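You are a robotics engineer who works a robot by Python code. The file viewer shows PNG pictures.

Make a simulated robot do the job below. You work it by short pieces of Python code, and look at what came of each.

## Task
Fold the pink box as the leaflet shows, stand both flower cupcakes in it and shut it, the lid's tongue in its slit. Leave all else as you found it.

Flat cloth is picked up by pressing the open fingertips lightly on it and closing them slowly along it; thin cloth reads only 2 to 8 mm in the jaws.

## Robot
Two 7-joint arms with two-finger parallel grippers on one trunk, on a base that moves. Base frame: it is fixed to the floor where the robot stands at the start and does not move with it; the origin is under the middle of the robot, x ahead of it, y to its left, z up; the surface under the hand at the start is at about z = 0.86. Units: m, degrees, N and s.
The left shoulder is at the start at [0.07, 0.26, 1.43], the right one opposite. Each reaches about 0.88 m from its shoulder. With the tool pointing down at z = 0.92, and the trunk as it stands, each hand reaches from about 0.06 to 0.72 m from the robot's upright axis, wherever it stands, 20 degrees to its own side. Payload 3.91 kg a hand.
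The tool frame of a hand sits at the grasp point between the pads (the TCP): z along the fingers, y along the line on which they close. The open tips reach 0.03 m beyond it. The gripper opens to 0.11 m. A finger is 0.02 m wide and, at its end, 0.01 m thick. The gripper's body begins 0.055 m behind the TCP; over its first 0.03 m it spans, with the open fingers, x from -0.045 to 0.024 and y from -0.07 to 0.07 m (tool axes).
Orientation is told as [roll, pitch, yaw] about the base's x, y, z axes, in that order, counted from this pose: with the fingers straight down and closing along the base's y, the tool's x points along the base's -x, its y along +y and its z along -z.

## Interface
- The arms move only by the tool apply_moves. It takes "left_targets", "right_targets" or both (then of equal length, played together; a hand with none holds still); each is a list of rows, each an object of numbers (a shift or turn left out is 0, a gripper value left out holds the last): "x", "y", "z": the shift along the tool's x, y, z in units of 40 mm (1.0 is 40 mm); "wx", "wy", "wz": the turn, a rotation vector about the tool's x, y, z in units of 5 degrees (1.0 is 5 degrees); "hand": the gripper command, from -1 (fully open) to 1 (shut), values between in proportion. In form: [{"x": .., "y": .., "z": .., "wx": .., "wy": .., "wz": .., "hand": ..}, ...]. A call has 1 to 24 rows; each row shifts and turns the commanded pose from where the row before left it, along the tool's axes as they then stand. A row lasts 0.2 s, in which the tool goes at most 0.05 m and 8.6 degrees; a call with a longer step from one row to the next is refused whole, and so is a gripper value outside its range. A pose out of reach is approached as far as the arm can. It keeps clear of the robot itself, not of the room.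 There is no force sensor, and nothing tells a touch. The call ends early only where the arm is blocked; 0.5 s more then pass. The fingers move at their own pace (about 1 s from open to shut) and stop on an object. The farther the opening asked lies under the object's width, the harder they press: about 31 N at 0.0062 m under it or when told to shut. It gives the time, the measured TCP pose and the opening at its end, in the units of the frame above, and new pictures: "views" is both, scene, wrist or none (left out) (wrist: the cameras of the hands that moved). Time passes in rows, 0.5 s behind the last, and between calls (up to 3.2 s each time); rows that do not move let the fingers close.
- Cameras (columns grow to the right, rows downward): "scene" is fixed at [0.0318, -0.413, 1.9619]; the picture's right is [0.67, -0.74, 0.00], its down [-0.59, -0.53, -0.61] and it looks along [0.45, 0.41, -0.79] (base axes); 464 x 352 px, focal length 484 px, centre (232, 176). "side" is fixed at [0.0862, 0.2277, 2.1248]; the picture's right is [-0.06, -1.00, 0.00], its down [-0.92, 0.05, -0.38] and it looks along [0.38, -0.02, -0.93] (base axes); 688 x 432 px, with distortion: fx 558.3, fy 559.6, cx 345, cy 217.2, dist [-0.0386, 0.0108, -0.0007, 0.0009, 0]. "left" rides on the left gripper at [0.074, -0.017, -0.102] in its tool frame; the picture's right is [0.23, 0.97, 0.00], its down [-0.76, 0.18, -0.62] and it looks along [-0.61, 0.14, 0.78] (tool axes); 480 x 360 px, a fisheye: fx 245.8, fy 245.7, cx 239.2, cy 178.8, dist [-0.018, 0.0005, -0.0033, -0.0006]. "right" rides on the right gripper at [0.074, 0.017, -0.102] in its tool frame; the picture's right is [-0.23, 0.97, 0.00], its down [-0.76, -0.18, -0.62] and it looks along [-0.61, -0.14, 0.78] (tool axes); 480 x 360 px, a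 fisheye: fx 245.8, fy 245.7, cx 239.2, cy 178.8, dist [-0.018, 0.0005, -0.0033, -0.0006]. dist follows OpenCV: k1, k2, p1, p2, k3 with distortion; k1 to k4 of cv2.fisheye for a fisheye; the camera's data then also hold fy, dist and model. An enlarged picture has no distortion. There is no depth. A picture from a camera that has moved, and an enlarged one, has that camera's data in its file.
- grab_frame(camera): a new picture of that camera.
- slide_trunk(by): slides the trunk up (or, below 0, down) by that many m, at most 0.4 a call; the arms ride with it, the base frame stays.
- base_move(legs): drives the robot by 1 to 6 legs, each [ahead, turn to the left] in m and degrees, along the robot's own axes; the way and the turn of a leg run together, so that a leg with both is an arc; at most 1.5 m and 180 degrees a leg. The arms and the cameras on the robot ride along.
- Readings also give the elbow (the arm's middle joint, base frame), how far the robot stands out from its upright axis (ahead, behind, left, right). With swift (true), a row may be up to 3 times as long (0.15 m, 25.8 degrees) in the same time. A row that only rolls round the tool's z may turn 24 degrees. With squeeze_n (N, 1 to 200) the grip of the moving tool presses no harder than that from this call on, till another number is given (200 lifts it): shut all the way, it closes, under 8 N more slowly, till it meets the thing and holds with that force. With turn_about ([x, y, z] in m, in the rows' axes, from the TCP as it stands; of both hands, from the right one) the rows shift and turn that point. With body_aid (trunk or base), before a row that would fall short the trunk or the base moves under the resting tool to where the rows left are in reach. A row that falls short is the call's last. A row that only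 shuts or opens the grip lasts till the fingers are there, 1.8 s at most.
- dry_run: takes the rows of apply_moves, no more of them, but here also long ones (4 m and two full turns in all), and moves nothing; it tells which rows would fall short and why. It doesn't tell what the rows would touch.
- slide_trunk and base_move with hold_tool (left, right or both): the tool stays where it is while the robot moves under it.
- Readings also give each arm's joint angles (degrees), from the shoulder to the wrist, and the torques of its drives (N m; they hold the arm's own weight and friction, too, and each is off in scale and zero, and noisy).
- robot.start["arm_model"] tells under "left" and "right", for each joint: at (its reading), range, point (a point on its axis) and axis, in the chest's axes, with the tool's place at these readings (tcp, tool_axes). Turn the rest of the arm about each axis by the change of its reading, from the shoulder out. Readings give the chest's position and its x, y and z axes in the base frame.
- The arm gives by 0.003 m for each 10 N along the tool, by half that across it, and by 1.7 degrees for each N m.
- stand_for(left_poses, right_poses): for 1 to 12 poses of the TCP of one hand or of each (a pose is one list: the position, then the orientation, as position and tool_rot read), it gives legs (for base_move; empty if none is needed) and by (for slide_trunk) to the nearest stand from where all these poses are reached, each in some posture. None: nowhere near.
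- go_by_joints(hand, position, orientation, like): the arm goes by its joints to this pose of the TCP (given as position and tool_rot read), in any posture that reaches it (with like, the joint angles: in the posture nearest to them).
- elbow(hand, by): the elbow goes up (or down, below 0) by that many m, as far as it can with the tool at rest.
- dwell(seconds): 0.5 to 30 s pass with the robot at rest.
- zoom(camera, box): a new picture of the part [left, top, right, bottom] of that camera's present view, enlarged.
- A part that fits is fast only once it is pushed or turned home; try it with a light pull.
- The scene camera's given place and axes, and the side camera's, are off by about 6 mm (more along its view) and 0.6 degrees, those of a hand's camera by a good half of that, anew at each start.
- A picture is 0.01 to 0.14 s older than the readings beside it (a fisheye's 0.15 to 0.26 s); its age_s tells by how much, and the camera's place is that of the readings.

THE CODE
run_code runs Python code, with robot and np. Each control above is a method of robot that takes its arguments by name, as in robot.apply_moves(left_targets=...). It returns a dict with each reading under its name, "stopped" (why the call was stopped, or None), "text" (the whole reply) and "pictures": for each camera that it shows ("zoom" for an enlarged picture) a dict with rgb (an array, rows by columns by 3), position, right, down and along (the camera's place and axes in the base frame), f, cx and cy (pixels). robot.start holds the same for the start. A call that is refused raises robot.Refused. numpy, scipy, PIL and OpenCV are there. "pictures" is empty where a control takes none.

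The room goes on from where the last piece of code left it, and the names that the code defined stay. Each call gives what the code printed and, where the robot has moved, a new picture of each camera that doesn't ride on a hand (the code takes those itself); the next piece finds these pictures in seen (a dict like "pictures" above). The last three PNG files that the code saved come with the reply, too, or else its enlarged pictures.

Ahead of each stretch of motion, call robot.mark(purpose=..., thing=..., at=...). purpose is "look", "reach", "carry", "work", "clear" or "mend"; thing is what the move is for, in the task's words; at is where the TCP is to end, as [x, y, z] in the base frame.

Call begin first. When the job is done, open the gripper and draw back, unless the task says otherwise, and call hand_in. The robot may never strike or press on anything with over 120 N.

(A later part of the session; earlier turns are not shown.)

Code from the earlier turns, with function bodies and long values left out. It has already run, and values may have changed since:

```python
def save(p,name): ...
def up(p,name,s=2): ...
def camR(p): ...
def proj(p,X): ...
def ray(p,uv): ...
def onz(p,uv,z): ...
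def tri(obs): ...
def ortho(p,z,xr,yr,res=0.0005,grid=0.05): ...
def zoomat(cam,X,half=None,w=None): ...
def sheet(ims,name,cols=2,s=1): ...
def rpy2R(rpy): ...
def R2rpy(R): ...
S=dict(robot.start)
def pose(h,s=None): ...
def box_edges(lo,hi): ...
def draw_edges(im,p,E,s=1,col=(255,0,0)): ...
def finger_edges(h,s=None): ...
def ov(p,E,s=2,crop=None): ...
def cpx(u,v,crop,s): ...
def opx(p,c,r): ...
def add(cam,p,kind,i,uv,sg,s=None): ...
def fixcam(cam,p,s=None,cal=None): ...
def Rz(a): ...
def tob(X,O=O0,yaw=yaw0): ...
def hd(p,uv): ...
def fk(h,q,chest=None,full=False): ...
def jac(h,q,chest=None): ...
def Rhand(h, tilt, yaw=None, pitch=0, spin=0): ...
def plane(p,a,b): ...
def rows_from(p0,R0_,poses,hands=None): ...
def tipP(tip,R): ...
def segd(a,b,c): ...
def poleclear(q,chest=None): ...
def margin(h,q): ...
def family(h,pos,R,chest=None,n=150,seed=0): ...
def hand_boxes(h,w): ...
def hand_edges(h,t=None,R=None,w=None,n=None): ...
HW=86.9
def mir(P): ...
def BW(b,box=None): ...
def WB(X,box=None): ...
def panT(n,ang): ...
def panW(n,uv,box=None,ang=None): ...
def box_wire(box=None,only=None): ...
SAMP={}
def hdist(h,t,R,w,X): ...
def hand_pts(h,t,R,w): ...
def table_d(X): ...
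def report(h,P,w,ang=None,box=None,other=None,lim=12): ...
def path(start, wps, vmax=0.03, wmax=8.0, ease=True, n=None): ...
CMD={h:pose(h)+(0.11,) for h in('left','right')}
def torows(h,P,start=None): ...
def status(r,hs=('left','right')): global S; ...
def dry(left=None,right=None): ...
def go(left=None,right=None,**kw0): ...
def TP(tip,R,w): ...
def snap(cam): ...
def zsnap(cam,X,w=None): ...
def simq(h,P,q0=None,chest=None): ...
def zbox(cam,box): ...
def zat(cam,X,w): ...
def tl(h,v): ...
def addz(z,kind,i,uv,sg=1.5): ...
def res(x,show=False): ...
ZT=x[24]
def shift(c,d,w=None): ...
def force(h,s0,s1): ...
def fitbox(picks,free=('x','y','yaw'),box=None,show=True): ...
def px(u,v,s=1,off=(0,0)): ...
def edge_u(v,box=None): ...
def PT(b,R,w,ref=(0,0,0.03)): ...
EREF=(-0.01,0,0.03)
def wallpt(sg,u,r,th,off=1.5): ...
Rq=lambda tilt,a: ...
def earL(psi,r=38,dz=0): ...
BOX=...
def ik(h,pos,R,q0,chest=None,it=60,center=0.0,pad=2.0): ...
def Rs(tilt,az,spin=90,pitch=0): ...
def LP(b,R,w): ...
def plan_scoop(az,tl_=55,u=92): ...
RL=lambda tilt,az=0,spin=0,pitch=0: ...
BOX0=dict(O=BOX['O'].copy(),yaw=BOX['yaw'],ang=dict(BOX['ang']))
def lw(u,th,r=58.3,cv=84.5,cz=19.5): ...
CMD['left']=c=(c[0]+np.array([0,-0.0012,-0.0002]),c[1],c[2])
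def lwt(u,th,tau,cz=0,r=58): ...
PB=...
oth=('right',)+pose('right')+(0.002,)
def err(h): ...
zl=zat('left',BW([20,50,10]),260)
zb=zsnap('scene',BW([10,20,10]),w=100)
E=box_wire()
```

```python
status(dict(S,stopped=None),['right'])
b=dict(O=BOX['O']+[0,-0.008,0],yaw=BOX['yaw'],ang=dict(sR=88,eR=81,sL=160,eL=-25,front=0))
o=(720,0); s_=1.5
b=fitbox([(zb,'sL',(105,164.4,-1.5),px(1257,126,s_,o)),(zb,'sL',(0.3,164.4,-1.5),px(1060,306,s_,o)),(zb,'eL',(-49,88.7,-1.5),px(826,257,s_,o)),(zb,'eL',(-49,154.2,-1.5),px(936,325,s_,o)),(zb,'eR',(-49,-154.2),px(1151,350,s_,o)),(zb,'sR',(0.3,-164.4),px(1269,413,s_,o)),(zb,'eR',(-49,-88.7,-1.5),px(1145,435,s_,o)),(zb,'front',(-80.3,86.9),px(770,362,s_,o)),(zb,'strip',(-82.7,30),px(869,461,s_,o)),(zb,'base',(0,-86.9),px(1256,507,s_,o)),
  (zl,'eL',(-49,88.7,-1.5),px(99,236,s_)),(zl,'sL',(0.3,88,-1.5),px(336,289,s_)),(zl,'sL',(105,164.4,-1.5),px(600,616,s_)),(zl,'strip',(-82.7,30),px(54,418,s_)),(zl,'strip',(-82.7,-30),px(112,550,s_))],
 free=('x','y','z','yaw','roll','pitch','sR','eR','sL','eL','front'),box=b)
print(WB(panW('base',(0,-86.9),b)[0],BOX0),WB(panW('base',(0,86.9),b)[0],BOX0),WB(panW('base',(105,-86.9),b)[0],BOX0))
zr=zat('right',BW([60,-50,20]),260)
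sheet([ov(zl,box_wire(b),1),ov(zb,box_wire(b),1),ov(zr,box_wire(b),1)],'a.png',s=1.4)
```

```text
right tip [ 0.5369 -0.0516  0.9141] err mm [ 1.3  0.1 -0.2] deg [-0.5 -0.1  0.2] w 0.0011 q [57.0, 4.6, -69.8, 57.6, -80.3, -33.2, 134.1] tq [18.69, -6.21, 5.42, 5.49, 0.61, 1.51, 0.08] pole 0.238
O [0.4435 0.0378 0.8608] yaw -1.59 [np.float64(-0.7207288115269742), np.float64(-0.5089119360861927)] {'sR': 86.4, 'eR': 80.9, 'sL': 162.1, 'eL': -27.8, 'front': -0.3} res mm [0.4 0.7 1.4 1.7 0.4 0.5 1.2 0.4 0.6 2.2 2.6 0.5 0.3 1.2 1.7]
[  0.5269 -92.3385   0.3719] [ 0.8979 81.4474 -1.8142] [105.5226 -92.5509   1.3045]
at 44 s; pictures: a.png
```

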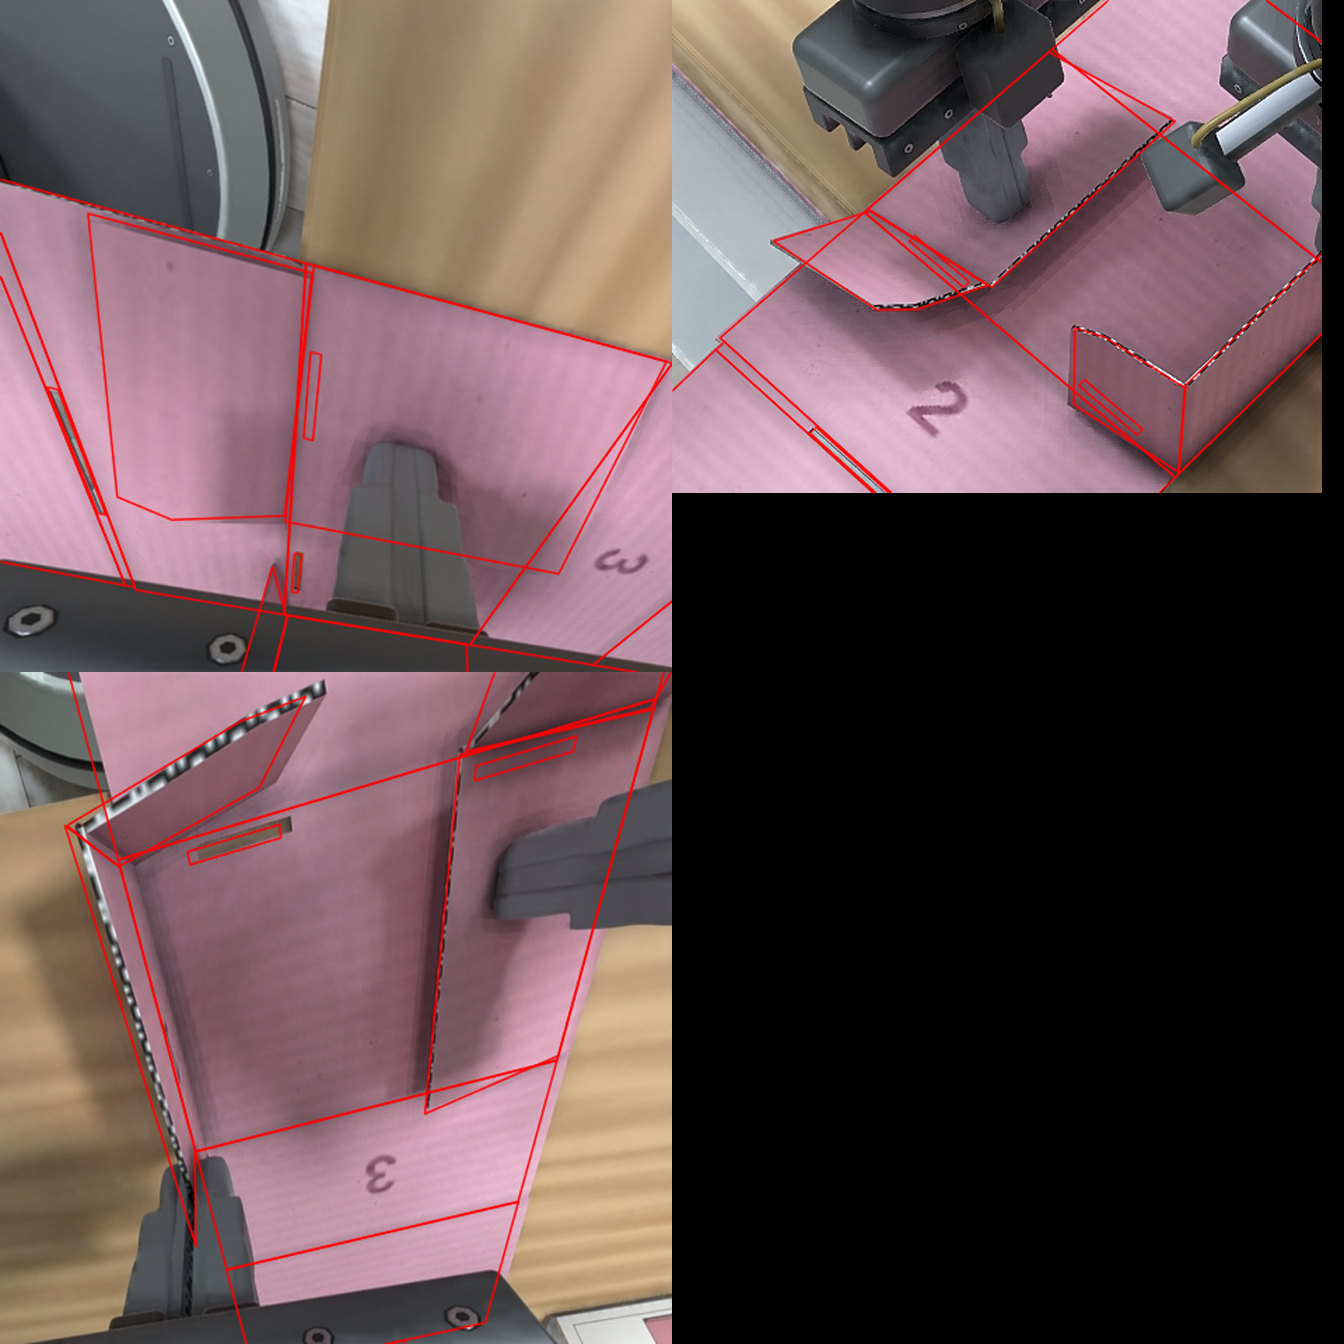

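```python
c=CMD['left']
robot.mark(purpose='work',thing='pink box, hold the fold of the left side wall (1)',at=[float(v) for v in c[0]+[0,0.002,0.004]])
go(left=[shift(c,[0,0.002,0.004])])
status(robot.dwell(seconds=6))
c=CMD['left']
PR=path(c,[PT(lw(32,148,cz=0,cv=84,r=60),RL(11),0,EREF),PT([30,50,52],RL(11,pitch=2),0,EREF),PT([24,78,66],RL(10,pitch=4),0,EREF),PT([8,112,62],RL(8,pitch=7),0,EREF),PT([-10,124,45],RL(6,pitch=9),0,EREF)],vmax=0.02)
for p in PR: print(np.round(WB(p[0]+p[1]@np.array(EREF))),end=' ')
print(dry(left=PR))
robot.mark(purpose='reach',thing='pink box, left ear',at=[float(v) for v in BW([-40,112,38])])
go(left=PR)
BOX['ang'].update(sL=80,eL=-10)
zl=zat('left',BW([10,90,40]),260); zb=zsnap('scene',BW([10,20,30]),w=110); zr=zat('right',BW([40,0,20]),280)
E=box_wire()
sheet([ov(zl,E,1),ov(zb,E,1),ov(zr,E,1)],'a.png',s=1.4)
```

```text
left tip [0.4759 0.0794 0.8795] err mm [0.1 0.7 1. ] deg [-0.2  0.  -0. ] w 0.0 q [69.0, 14.9, -111.6, 82.0, -50.1, -11.5, 62.7] tq [20.15, 0.05, 6.95, 1.86, 0.25, 0.26, -0.02] 
left tip [0.476  0.0794 0.8796] err mm [0.2 0.7 1.1] deg [-0.2  0.  -0. ] w 0.0 q [69.0, 14.9, -111.6, 82.0, -50.1, -11.5, 62.7] tq [20.32, -0.9, 7.18, 1.64, 0.31, 0.3, -0.01] 
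right tip [ 0.5351 -0.0499  0.9139] err mm [-0.5  1.5 -0.4] deg [ 0.1 -0.1  0.4] w 0.0011 q [56.8, 4.8, -69.6, 58.2, -80.1, -33.1, 134.1] tq [20.22, -2.84, 5.24, 3.74, 0.2, 0.38, 0.05] pole 0.237
[32. 31. 29.] [31. 43. 45.] [29. 57. 57.] [25. 75. 66.] [18. 95. 65.] [  9. 111.  62.] [ -4. 121.  52.] [-10. 124.  45.] every row is in reach
left tip [0.4376 0.1768 0.9046] err mm [ 0.9 -0.5 -1. ] deg [-0.1 -0.2 -0.2] w 0.0 q [71.3, 29.7, -115.1, 106.0, -50.3, -31.2, 66.6] tq [17.52, 0.9, 5.92, 3.03, 0.1, -0.04, -0.14]
at 53 s; pictures: scene, side, a.png
```

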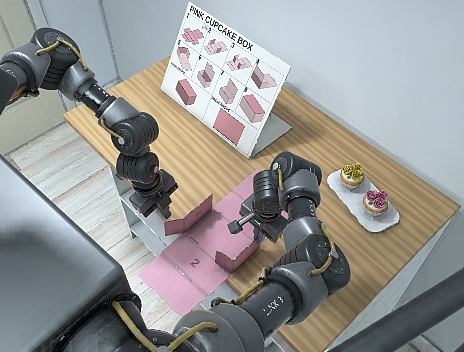

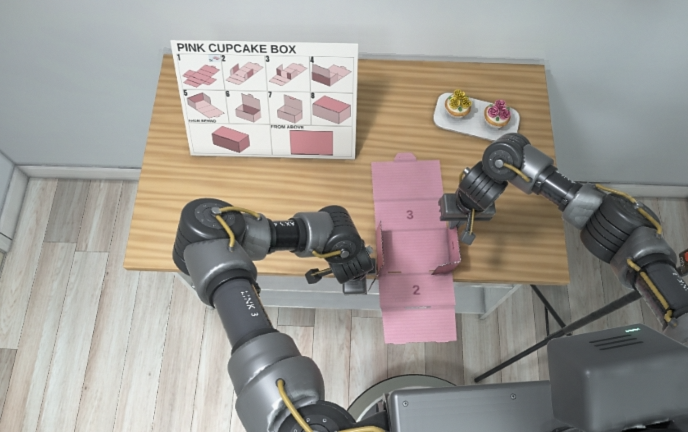

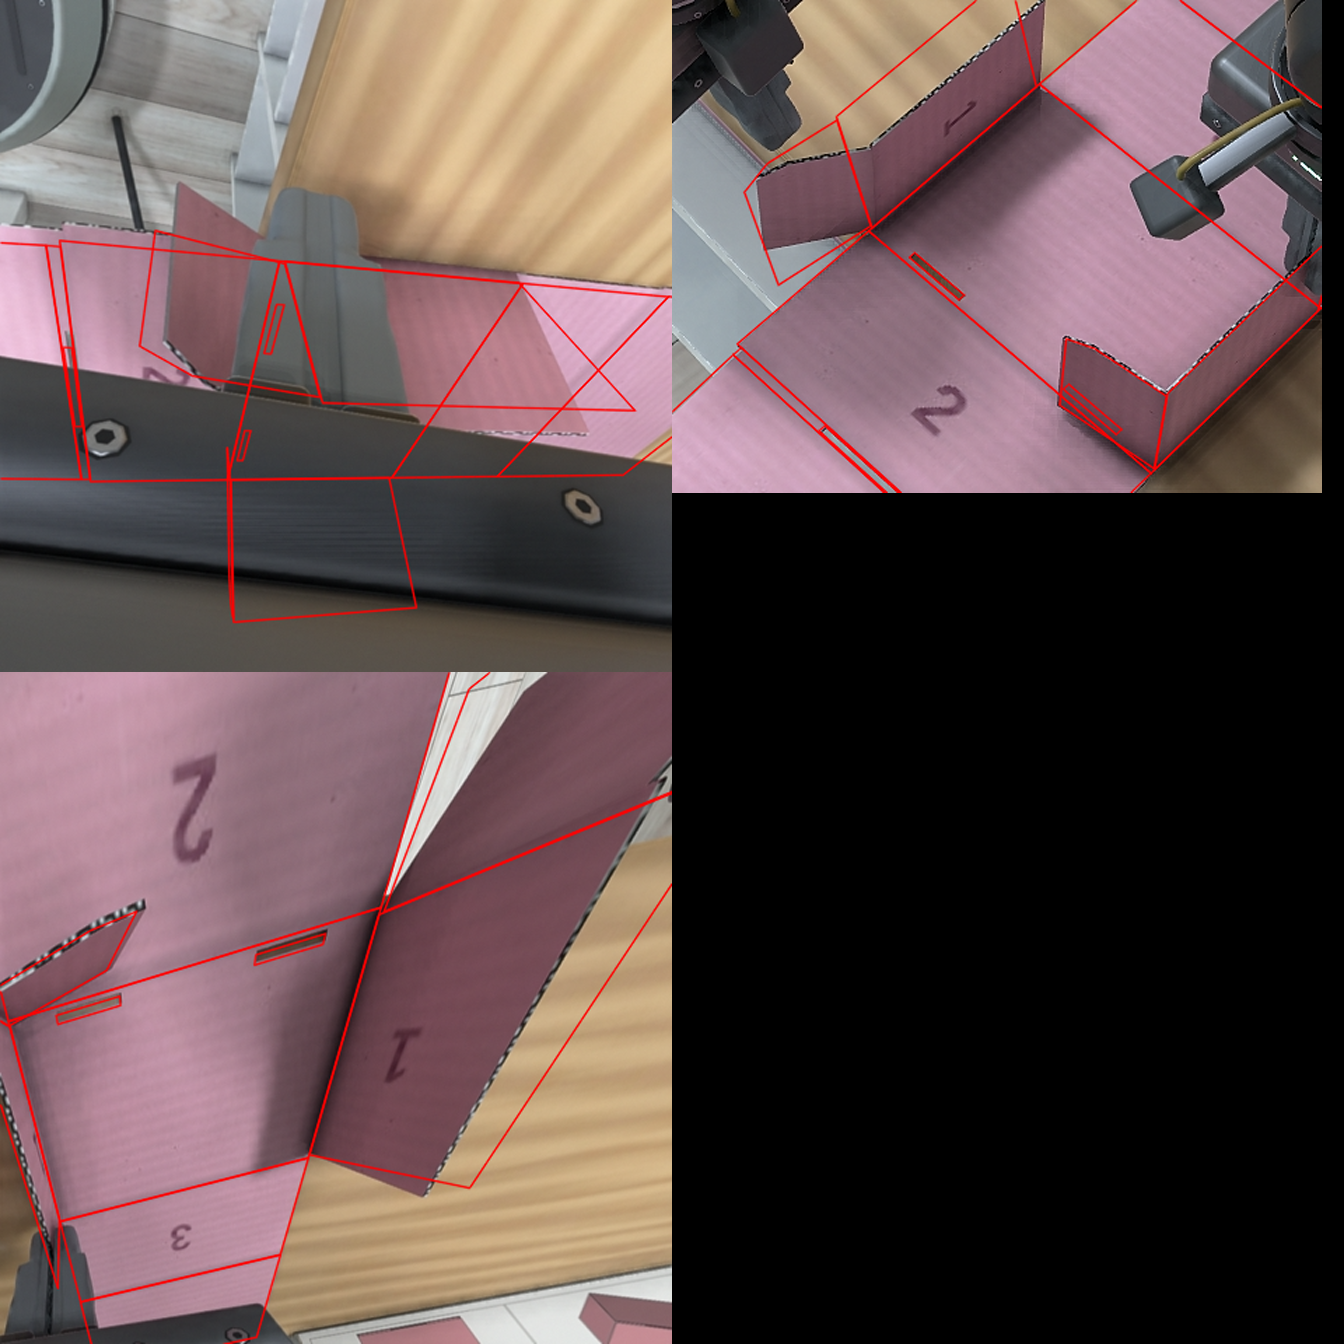

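```python
o=(672,0); o2=(0,672); s_=1.4
BOX['ang'].update(sL=95,eL=-28)
BOX=fitbox([(zb,'sL',(0.3,164.4),px(874,147,s_,o)),(zb,'eL',(-49,88.7),px(763,249,s_,o)),(zb,'eL',(-49,154.2),px(757,181,s_,o)),(zb,'base',(2.8,48),px(937,277,s_,o)),(zb,'eR',(-49,-154.2),px(1066,337,s_,o)),(zb,'sR',(0.3,-164.4),px(1167,391,s_,o)),(zb,'front',(-80.3,86.9),px(737,345,s_,o)),(zb,'sL',(105,86.9),px(1039,86,s_,o)),
 (zr,'sL',(105,164.4),px(424,1195,s_,o2)),(zr,'sL',(105,86.9),px(311,1154,s_,o2)),(zr,'base',(2.8,48),px(291,945,s_,o2)),(zl,'sL',(105,164.4,-1.5),px(587,432,s_)),(zl,'eL',(-49,88.7,-1.5),px(181,183,s_))],free=('x','y','yaw','sR','eR','sL','eL'))
```

```text
O [0.4424 0.0432 0.8616] yaw -1.03  {'sR': 84.9, 'eR': 82.1, 'sL': 96.4, 'eL': -34.0} res mm [2.1 1.9 1.9 1.1 0.1 0.5 0.9 3.  1.9 1.8 1.3 6.4 3.6]
at 53 s; pictures: none, as the robot has not moved
```

```python
zl=zat('left',BW([10,90,40]),260); zb=zsnap('scene',BW([10,20,30]),w=110); zr=zat('right',BW([40,0,20]),280); za=zsnap('side',BW([30,10,30]))
E=box_wire()
sheet([ov(zl,E,1),ov(zb,E,1),ov(zr,E,1),ov(za,E,1)],'a.png',s=1.4); print(zl['age_s'],zb['age_s'])
```

```text
0.233 0.095
at 53 s; pictures: a.png
```

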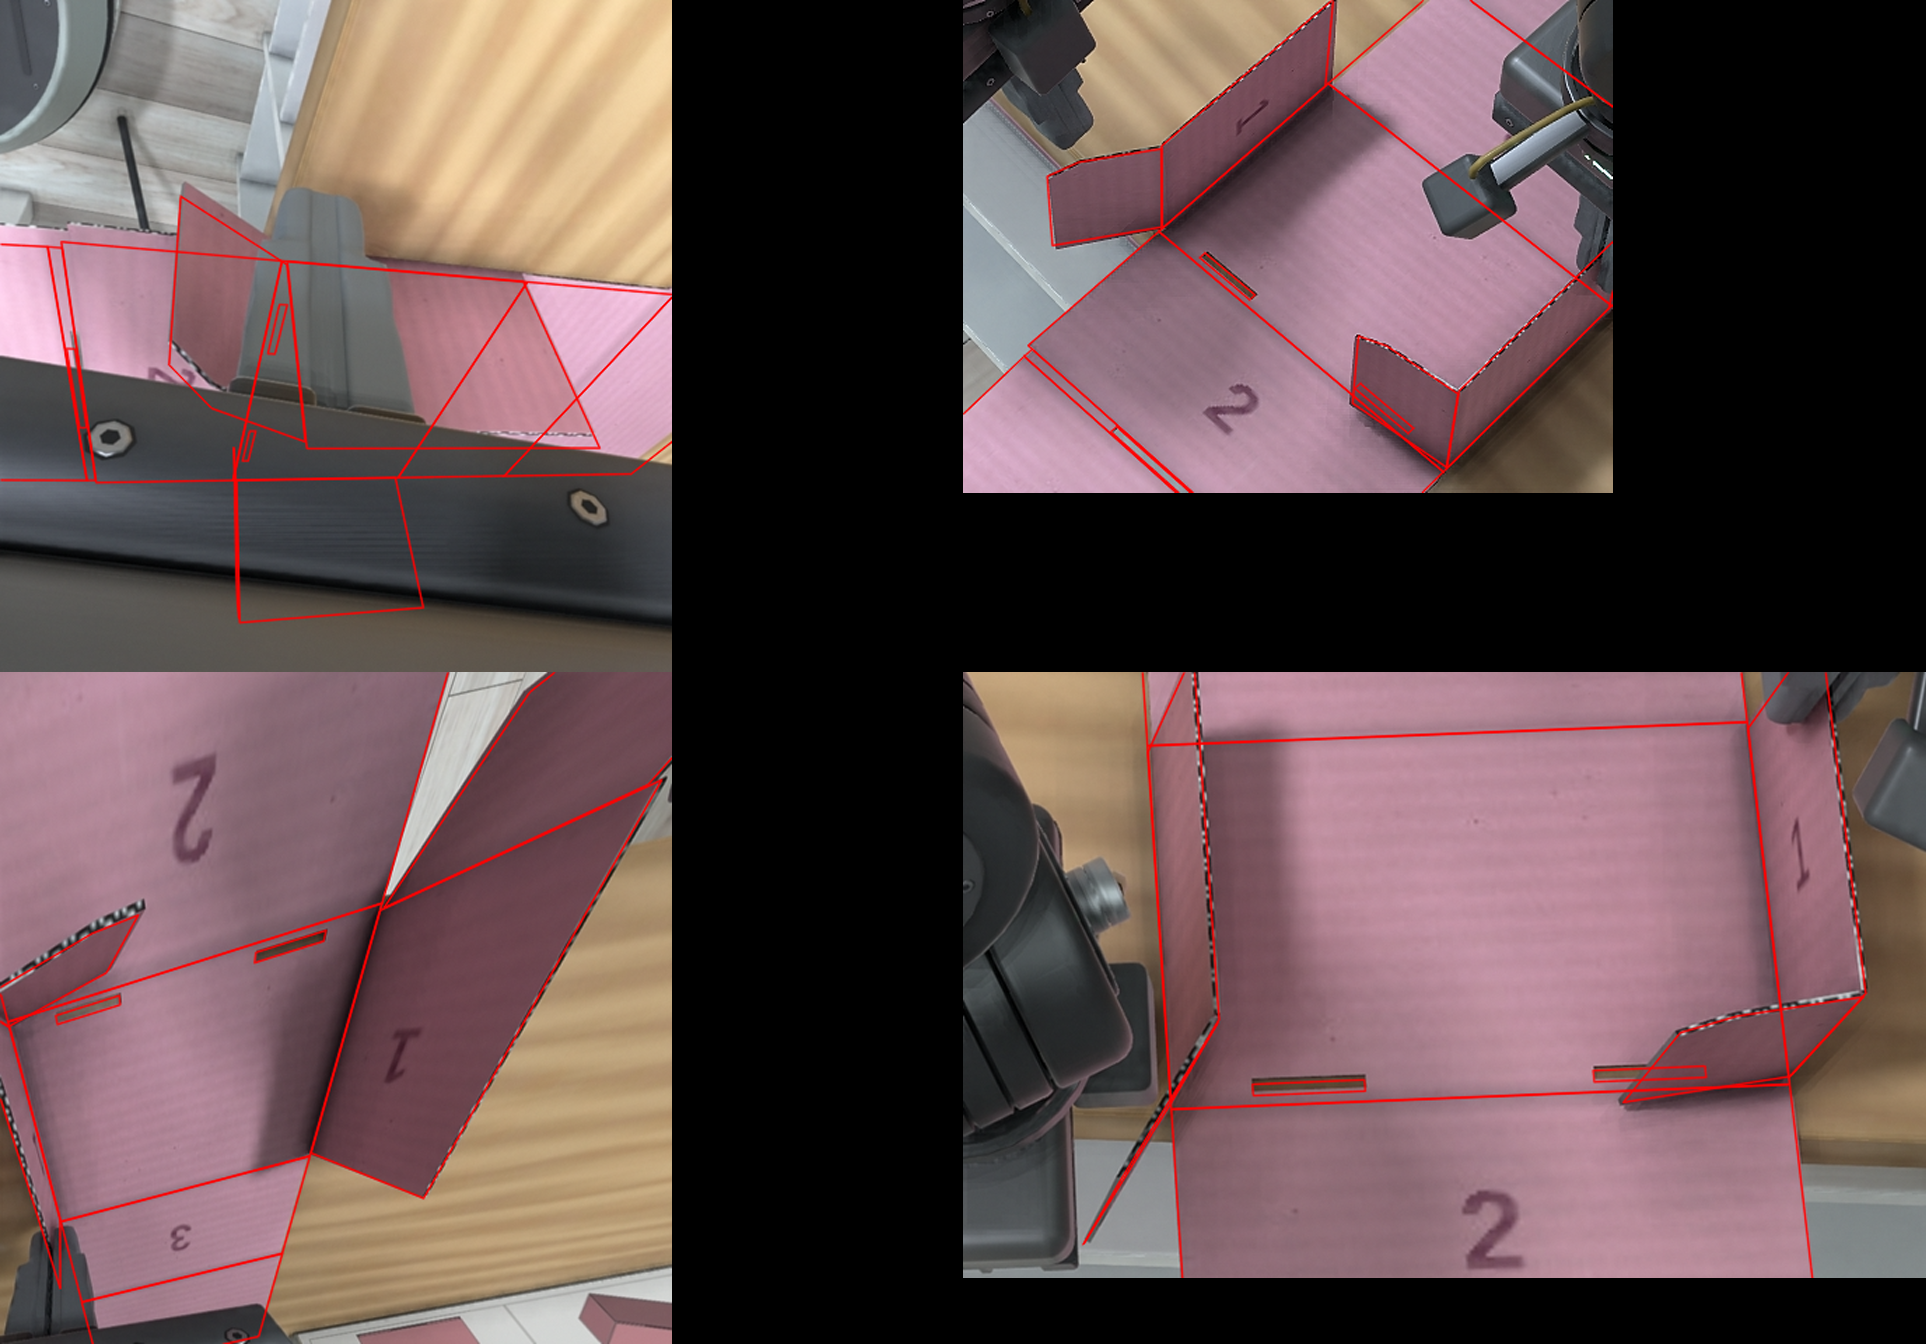

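```python
BOX['O']=np.array([0.4431,0.0430,ZT]); BOX['yaw']=np.radians(-1.4); BOX['ang'].update(sL=96.5,eL=-33,sR=85,eR=81.5)
def earc(psi,rc,z=8.5):
    t=np.radians(psi); d=np.array([-np.cos(t),-np.sin(t)]); n=np.array([-np.sin(t),np.cos(t)])
    p=np.array([0,86.6])+rc*d+(1.0+10*np.abs(n).sum())*n; return [p[0],p[1],z]
c=CMD['left']; Re=RL(0,pitch=15)
PA=path(c,[PT([-18,131,22],RL(3,pitch=13),0),PT(earc(-40,30,9),Re,0)],vmax=0.018)
PB=path(PA[-1],[PT(earc(a,r),Re,0) for a,r in[(-15,33),(10,40),(35,41),(60,40),(85,40),(110,40),(135,37),(157,35)]],vmax=0.014)
oth=('right',)+pose('right')+(0.002,)
for p in PA: print('A',np.round(WB(p[0]+p[1]@[0,0,0.03])),report('left',p[:2],0,lim=8))
for p in PB:
    for psi in np.arange(165,-35,-1.):
        ang=dict(sL=90 if psi>15 else 96,eL=psi,sR=85,eR=81); d=hdist('left',p[0],p[1],0,panW('eL',SAMP['eL'],None,ang))
        if d.min()<1.5: break
    print(np.round(WB(p[0]+p[1]@[0,0,0.03])),psi,np.round(d),report('left',p[:2],0,ang=ang,other=oth,lim=7))
print(np.round(simq('left',PA+PB)[-1]),dry(left=PA+PB))
```

```text
A [-14. 134.  36.] 
A [-18. 131.  23.] 
A [-16. 123.  13.] eL:f-mid 5.2
A [-13. 117.   9.] eL:f-mid -0.1
[-20. 114.   9.] -24.0 [ 8.  8.  7.  4.  1.  6. 16. 31. 37. 71. 93.] eL:f-mid 1.5; other 142
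[-30. 107.   8.] -13.0 [ 4.  4.  8.  1.  1.  8. 19. 34. 40. 74. 95.] eL:f-tip 1.3; other 136
[-40.  97.   8.] 1.0 [ 2.  4. 10.  1.  4. 14. 22. 37. 43. 77. 99.] eL:f-tip 1.4; front:f-tip 5.9; other 129
[-42.  85.   8.] 22.0 [ 1.  2. 10.  5.  7. 18. 23. 38. 47. 78. 95.] eL:f+tip 1.2; front:f-tip 5.9; other 118
[-42.  72.   8.] 39.0 [ 1.  1. 13.  7. 11. 24. 24. 39. 50. 79. 94.] eL:f+tip 0.9; front:f-tip 6.0; other 106
[-34.  61.   8.] 57.0 [ 1.  2. 15.  9. 14. 27. 24. 39. 52. 79. 88.] eL:f+tip 1.1; front:f-tip 5.9; other 93
[-24.  52.   8.] 73.0 [ 1.  2. 16. 10. 16. 30. 24. 39. 54. 79. 78.] eL:f+tip 1.4; front:f-tip 6.0; other 82
[-13.  47.   8.] 88.0 [ 1.  2. 13. 11. 17. 30. 23. 38. 55. 78. 68.] eL:f+tip 1.4; front:f-tip 6.0; other 74
[ 0. 44.  8.] 108.0 [ 1.  1. 12. 10. 16. 27. 22. 37. 58. 76. 60.] eL:f+tip 0.9; front:f-tip 6.1; other 71
[12. 48.  8.] 129.0 [ 1.  2. 10.  9. 13. 21. 20. 34. 59. 72. 57.] base:f-tip 6.1; eL:f+tip 1.3; other 72
[23. 55.  8.] 147.0 [ 1.  1.  7.  6.  9. 14. 16. 30. 58. 70. 57.] base:f-tip 5.9; eL:f+tip 1.2; other 72
[27. 60.  8.] 157.0 [ 1.  2.  7.  5.  8. 10. 14. 29. 59. 69. 59.] base:f-tip 6.0; eL:f+tip 1.4; other 74
[  67.   13. -115.   91.  -56.  -37.   73.] every row is in reach
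at 53 s; pictures: scene, side
```

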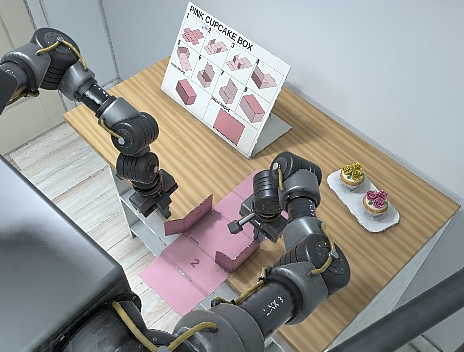

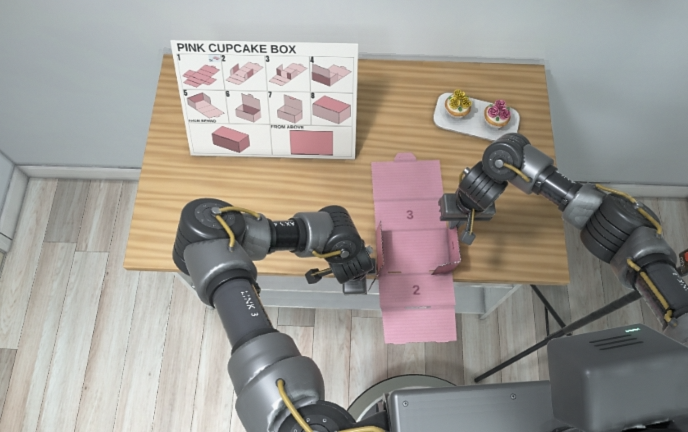

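```python
robot.mark(purpose='work',thing='pink box, fold in the left ear',at=[float(v) for v in PB[-1][0]])
go(left=PA+PB[:8]+[PB[7]])
BOX['ang'].update(sL=91,eL=88)
zb=zsnap('scene',BW([10,20,30]),w=100); zr=zat('right',BW([30,20,20]),240)
E=box_wire()
sheet([ov(zb,E,1),ov(zr,E,1)],'a.png',s=1.5)
```

```text
left tip [0.4317 0.0905 0.8716] err mm [0.2 0.2 1.6] deg [ 0.1 -0.   0.1] w 0.0 q [65.4, 11.2, -114.7, 96.2, -60.4, -41.8, 80.9] tq [18.99, -1.48, 6.95, 2.84, -0.04, -0.17, 0.0]
at 56 s; pictures: scene, side, a.png
```

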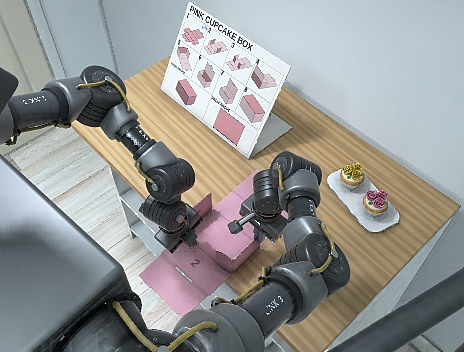

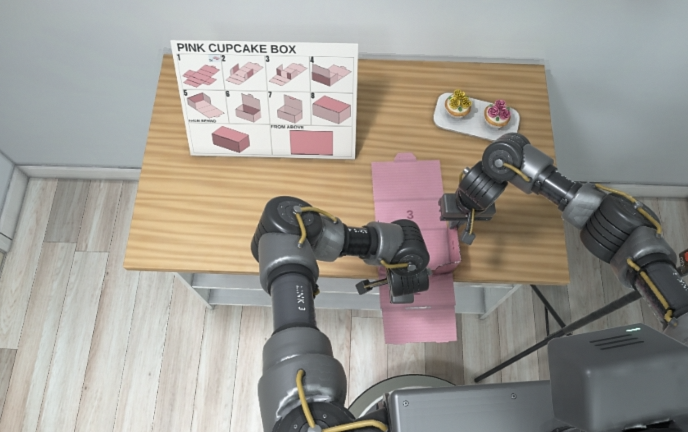

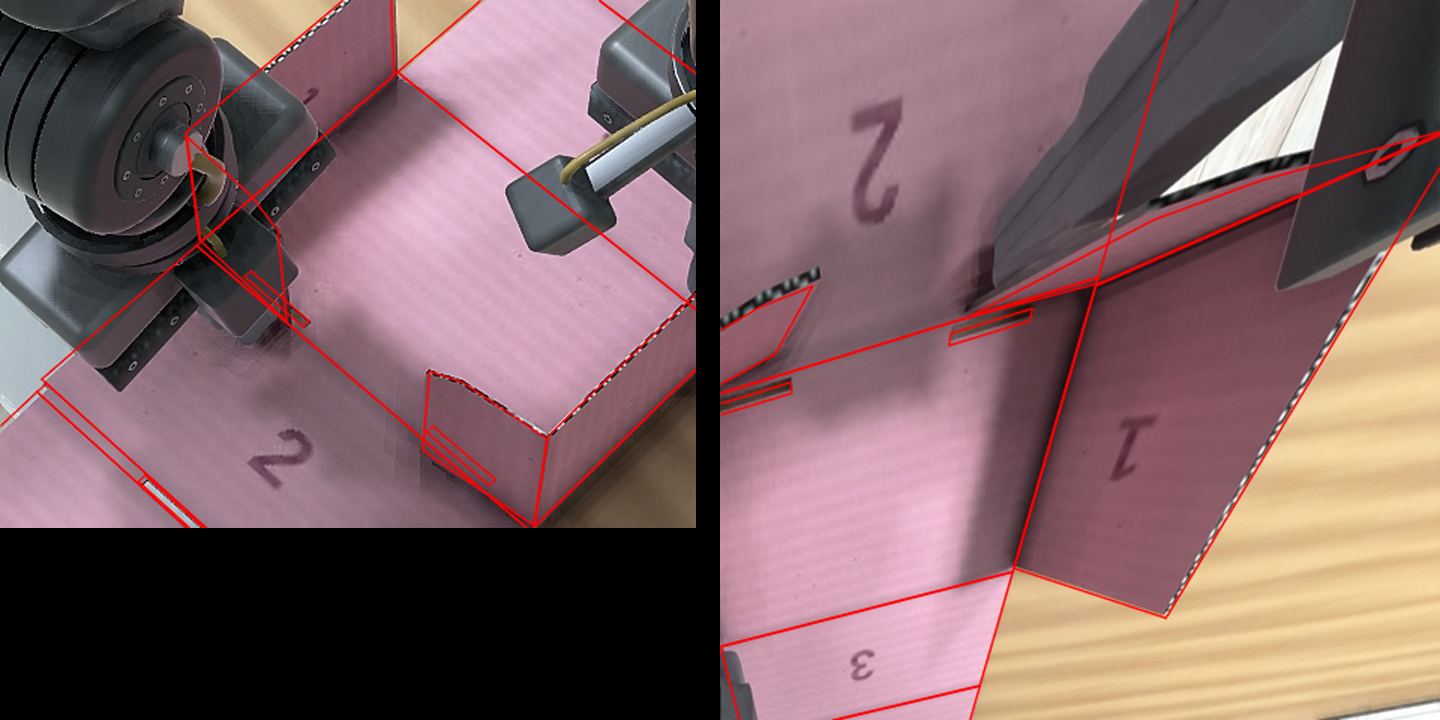

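```python
go(left=PB[8:9])
if err('left')<3: go(left=PB[9:]+[PB[-1]])
BOX['ang'].update(sL=90,eL=156)
zb=zsnap('scene',BW([10,20,30]),w=100); zr=zat('right',BW([30,30,20]),240)
E=box_wire()
sheet([ov(zb,E,1),ov(zr,E,1)],'a.png',s=1.5)
```

```text
left tip [0.4425 0.0881 0.8693] err mm [-1.5  0.6 -0.7] deg [0.3 0.3 0. ] w 0.0 q [65.7, 10.8, -114.2, 93.6, -59.7, -40.1, 78.8] tq [21.1, -3.35, 9.64, 1.36, 0.83, -0.79, -0.01] 
left tip [0.4695 0.102  0.8697] err mm [-1.5 -0.3 -0.3] deg [ 0.1  0.5 -0.2] w 0.0 q [67.2, 12.6, -114.7, 90.6, -56.0, -36.6, 73.3] tq [22.47, -0.23, 7.61, 0.8, 0.81, -1.28, -0.02]
at 58 s; pictures: scene, side, a.png
```

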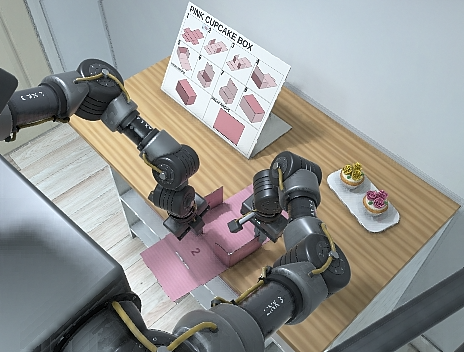

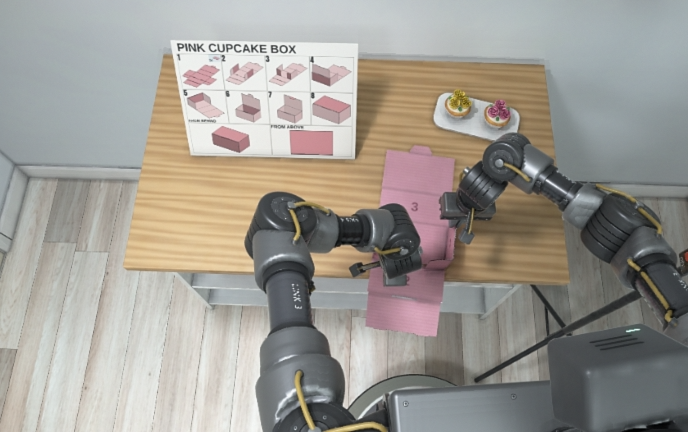

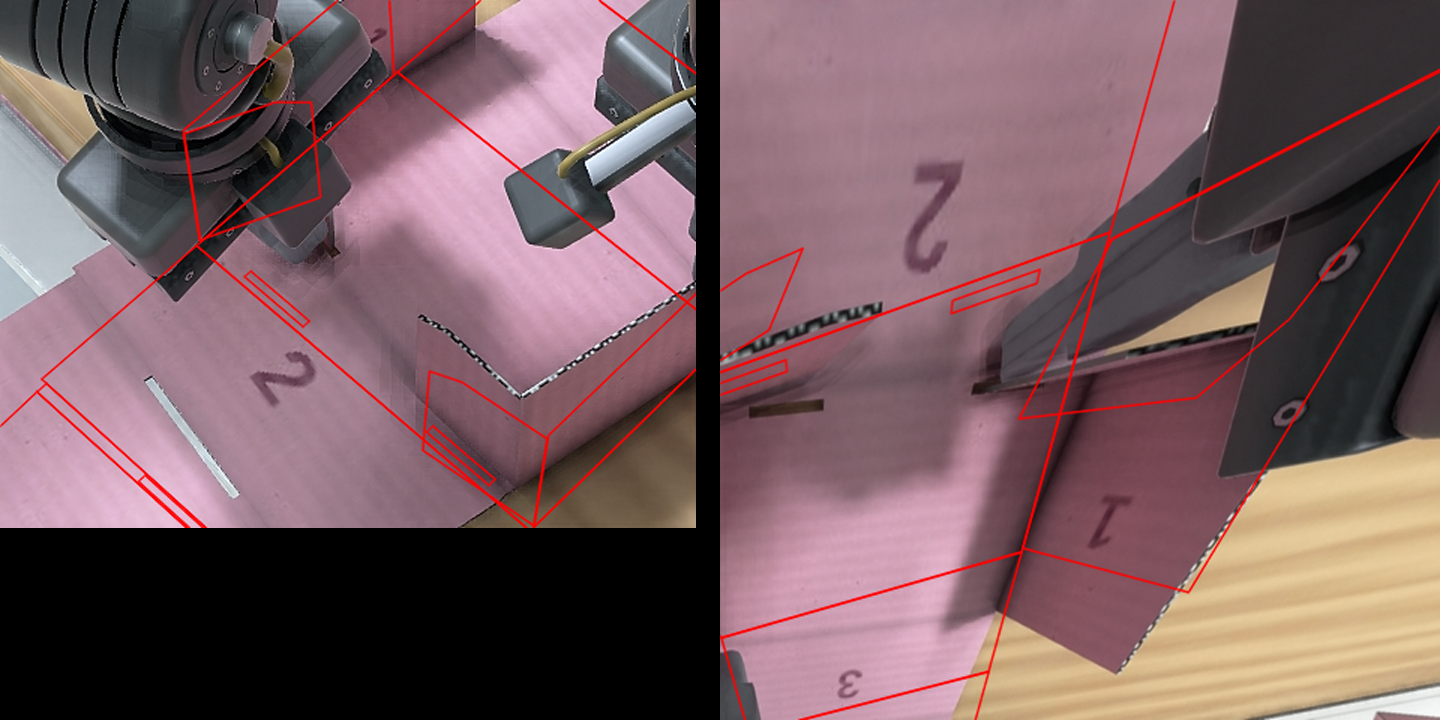

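```python
status(dict(S,stopped=None),['right'])
z1=zat('right',BW([28,38,0]),70); z2=zat('right',tl('right',[0,0,0.02]),90)
c=CMD['left']
PR=path(c,[PT([8,50,9],Re,0),PT([-16,48,10],Re,0),PT([-42,58,14],Re,0)],vmax=0.014)
robot.mark(purpose='mend',thing='pink box (draw the finger back from the caught left ear)',at=[float(v) for v in PR[-1][0]])
go(left=PR+[PR[-1]]); status(dict(S,stopped=None),['right'])
BOX['ang'].update(sL=92,eL=90)
zb=zsnap('scene',BW([10,0,30]),w=110); zr=zat('right',BW([30,10,20]),260)
E=box_wire()
sheet([z1['rgb'],z2['rgb'],ov(zb,E,1),ov(zr,E,1)],'a.png',s=1.5)
```

```text
right tip [ 0.5393 -0.0517  0.9157] err mm [ 3.2 -0.1  1.4] deg [-0.2 -0.9 -1.5] w 0.0037 q [56.8, 4.9, -69.3, 58.6, -80.1, -33.9, 136.0] tq [16.71, -5.1, 4.31, 4.68, -1.28, 1.9, -0.72] pole 0.236
left tip [0.4026 0.1039 0.8742] err mm [ 0.   1.8 -1.3] deg [ 0.1 -0.   0.1] w 0.0 q [64.7, 12.7, -116.0, 102.3, -62.7, -45.7, 86.2] tq [16.65, -0.77, 5.64, 2.63, -0.06, -0.13, -0.08] 
right tip [ 0.5355 -0.0506  0.9158] err mm [0.1 0.8 1.5] deg [ 0.2  0.3 -0.1] w 0.0009 q [56.9, 4.7, -69.3, 57.9, -80.4, -32.8, 134.5] tq [19.57, -2.33, 4.57, 3.79, -0.14, -0.09, -0.09] pole 0.239
at 59 s; pictures: scene, side, a.png
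```

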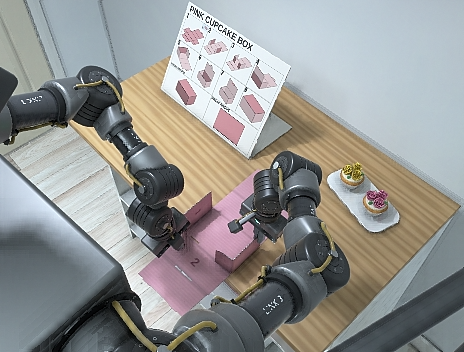

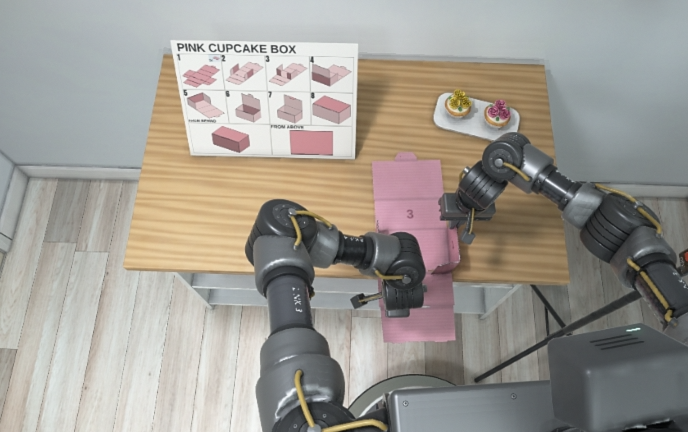

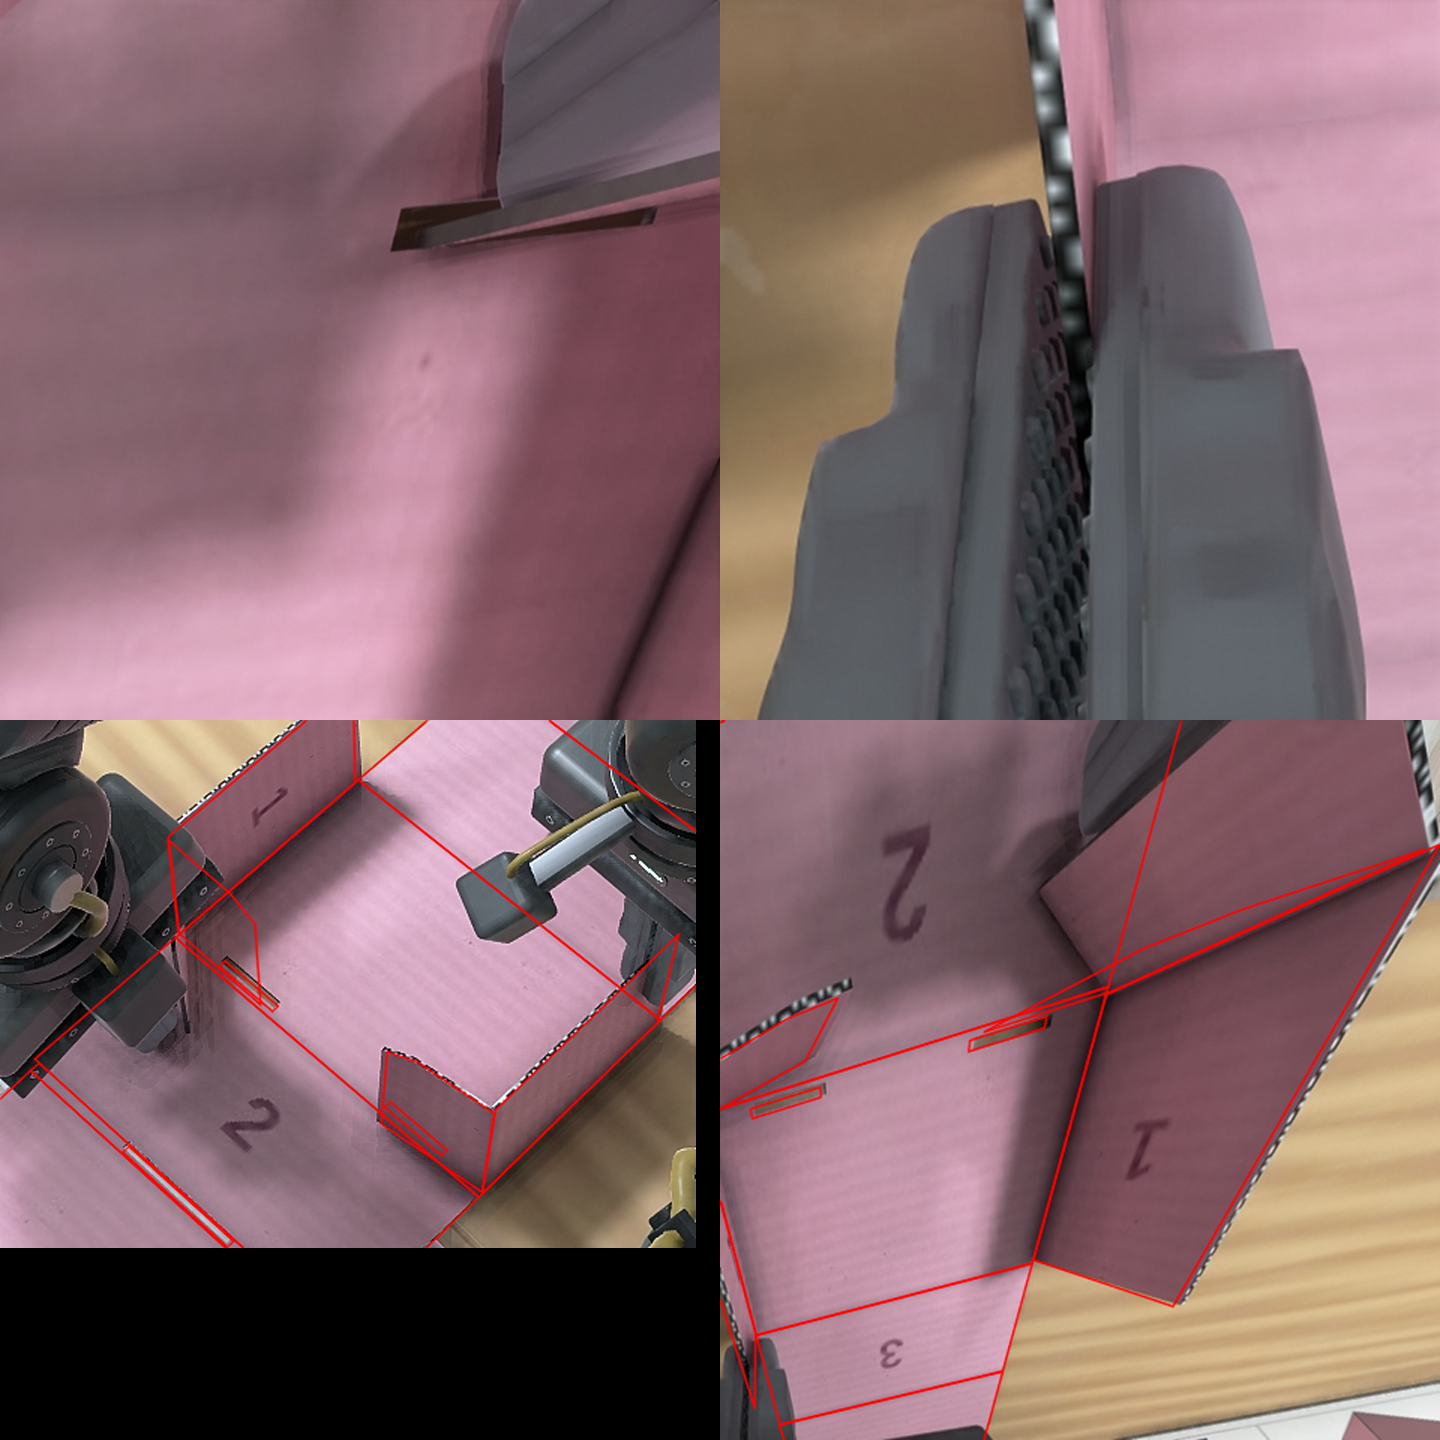

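```python
c=CMD['left']
PB=path(c,[PT(earc(a,r,z),Re,0) for a,r,z in[(62,40.5,16.5),(76,35.7,19),(88,32.4,20.5)]],vmax=0.011)
robot.mark(purpose='work',thing='pink box, fold in the left ear',at=[float(v) for v in PT(earc(157,34.7,7.5),Re,0)[0]])
go(left=PB+[PB[-1]])
BOX['ang'].update(sL=87,eL=87)
zr=zat('right',BW([30,30,20]),240); z1=zat('right',BW([0,45,5]),70)
E=box_wire()
sheet([ov(zr,E,1),z1['rgb']],'a.png',s=1.6)
```

```text
left tip [0.4321 0.0991 0.8818] err mm [ 0.1  1.1 -0.2] deg [ 0.1 -0.   0.1] w 0.0 q [66.4, 12.7, -114.2, 98.4, -61.5, -41.8, 81.8] tq [18.53, -1.01, 6.96, 2.74, -0.11, -0.15, 0.02]
at 61 s; pictures: scene, side, a.png
```

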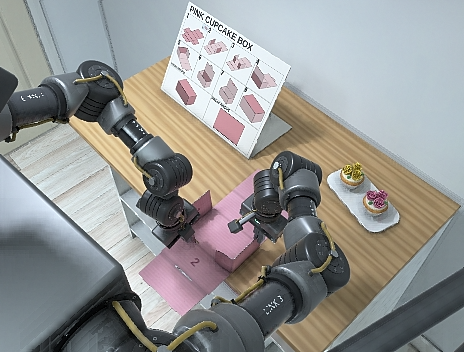

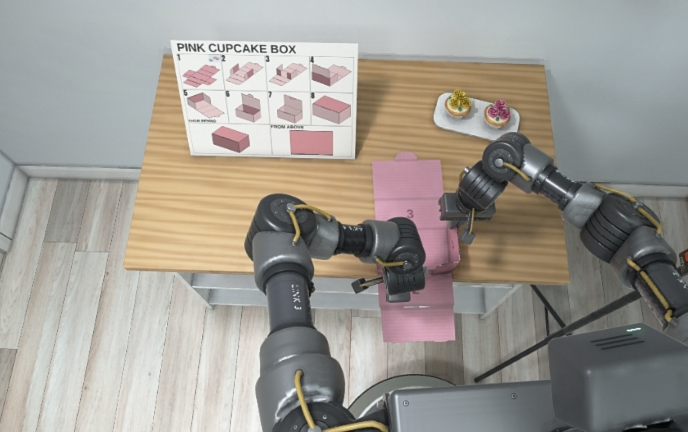

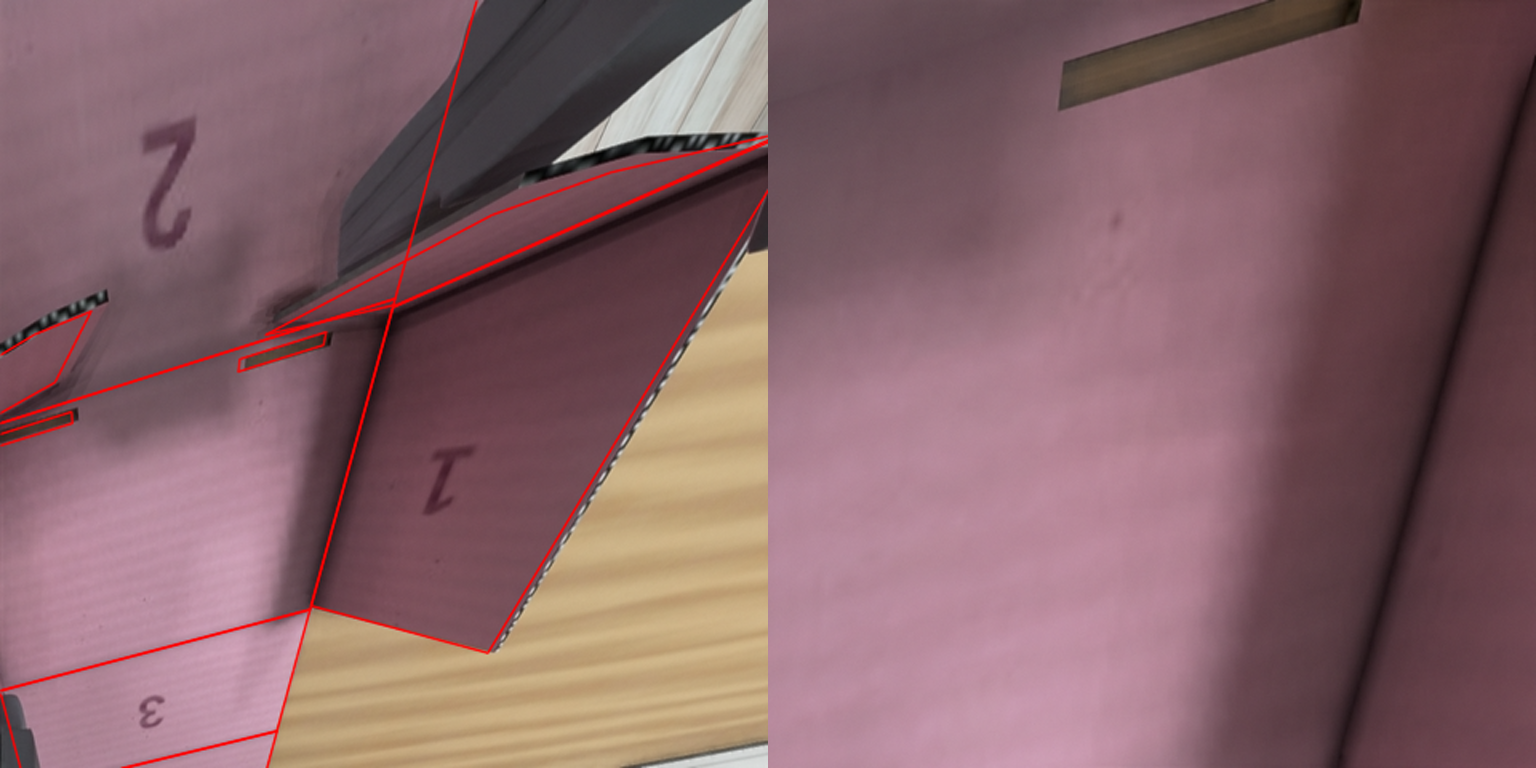

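```python
c=CMD['left']
PB=path(c,[PT(earc(a,r,z),Re,0) for a,r,z in[(104,32.3,21.5),(120,33.7,17),(140,34.8,10.5),(156,34.7,8)]],vmax=0.011)
go(left=PB[:2]); tw=S['right_joint torques'][6]; print(tw,S['right_gripper_width'])
if abs(tw)<0.3: go(left=PB[2:]+[PB[-1]])
print(S['right_joint torques'],S['right_gripper_width'])
BOX['ang'].update(sL=86,eL=155)
zr=zat('right',BW([30,30,20]),240); zb=zsnap('scene',BW([10,0,30]),w=110)
E=box_wire()
sheet([ov(zr,E,1),ov(zb,E,1)],'a.png',s=1.6)
```

```text
left tip [0.4434 0.0934 0.8806] err mm [-1.1 -0.3 -0.4] deg [0.1 0.1 0.1] w 0.0 q [66.7, 12.0, -113.6, 96.0, -60.8, -40.3, 79.9] tq [18.88, -0.57, 6.18, 2.24, 0.05, -0.32, -0.05] 
-0.12 0.0009
left tip [0.4716 0.1033 0.8697] err mm [1.1 1.4 0.2] deg [ 0.1 -0.   0.1] w 0.0 q [67.1, 12.7, -114.8, 90.4, -55.4, -37.0, 73.0] tq [19.98, -0.63, 6.65, 2.15, -0.24, -0.27, -0.04] 
[18.87, -2.17, 4.43, 4.03, -0.11, 0.11, -0.19] 0.0009
at 63 s; pictures: scene, side, a.png
```

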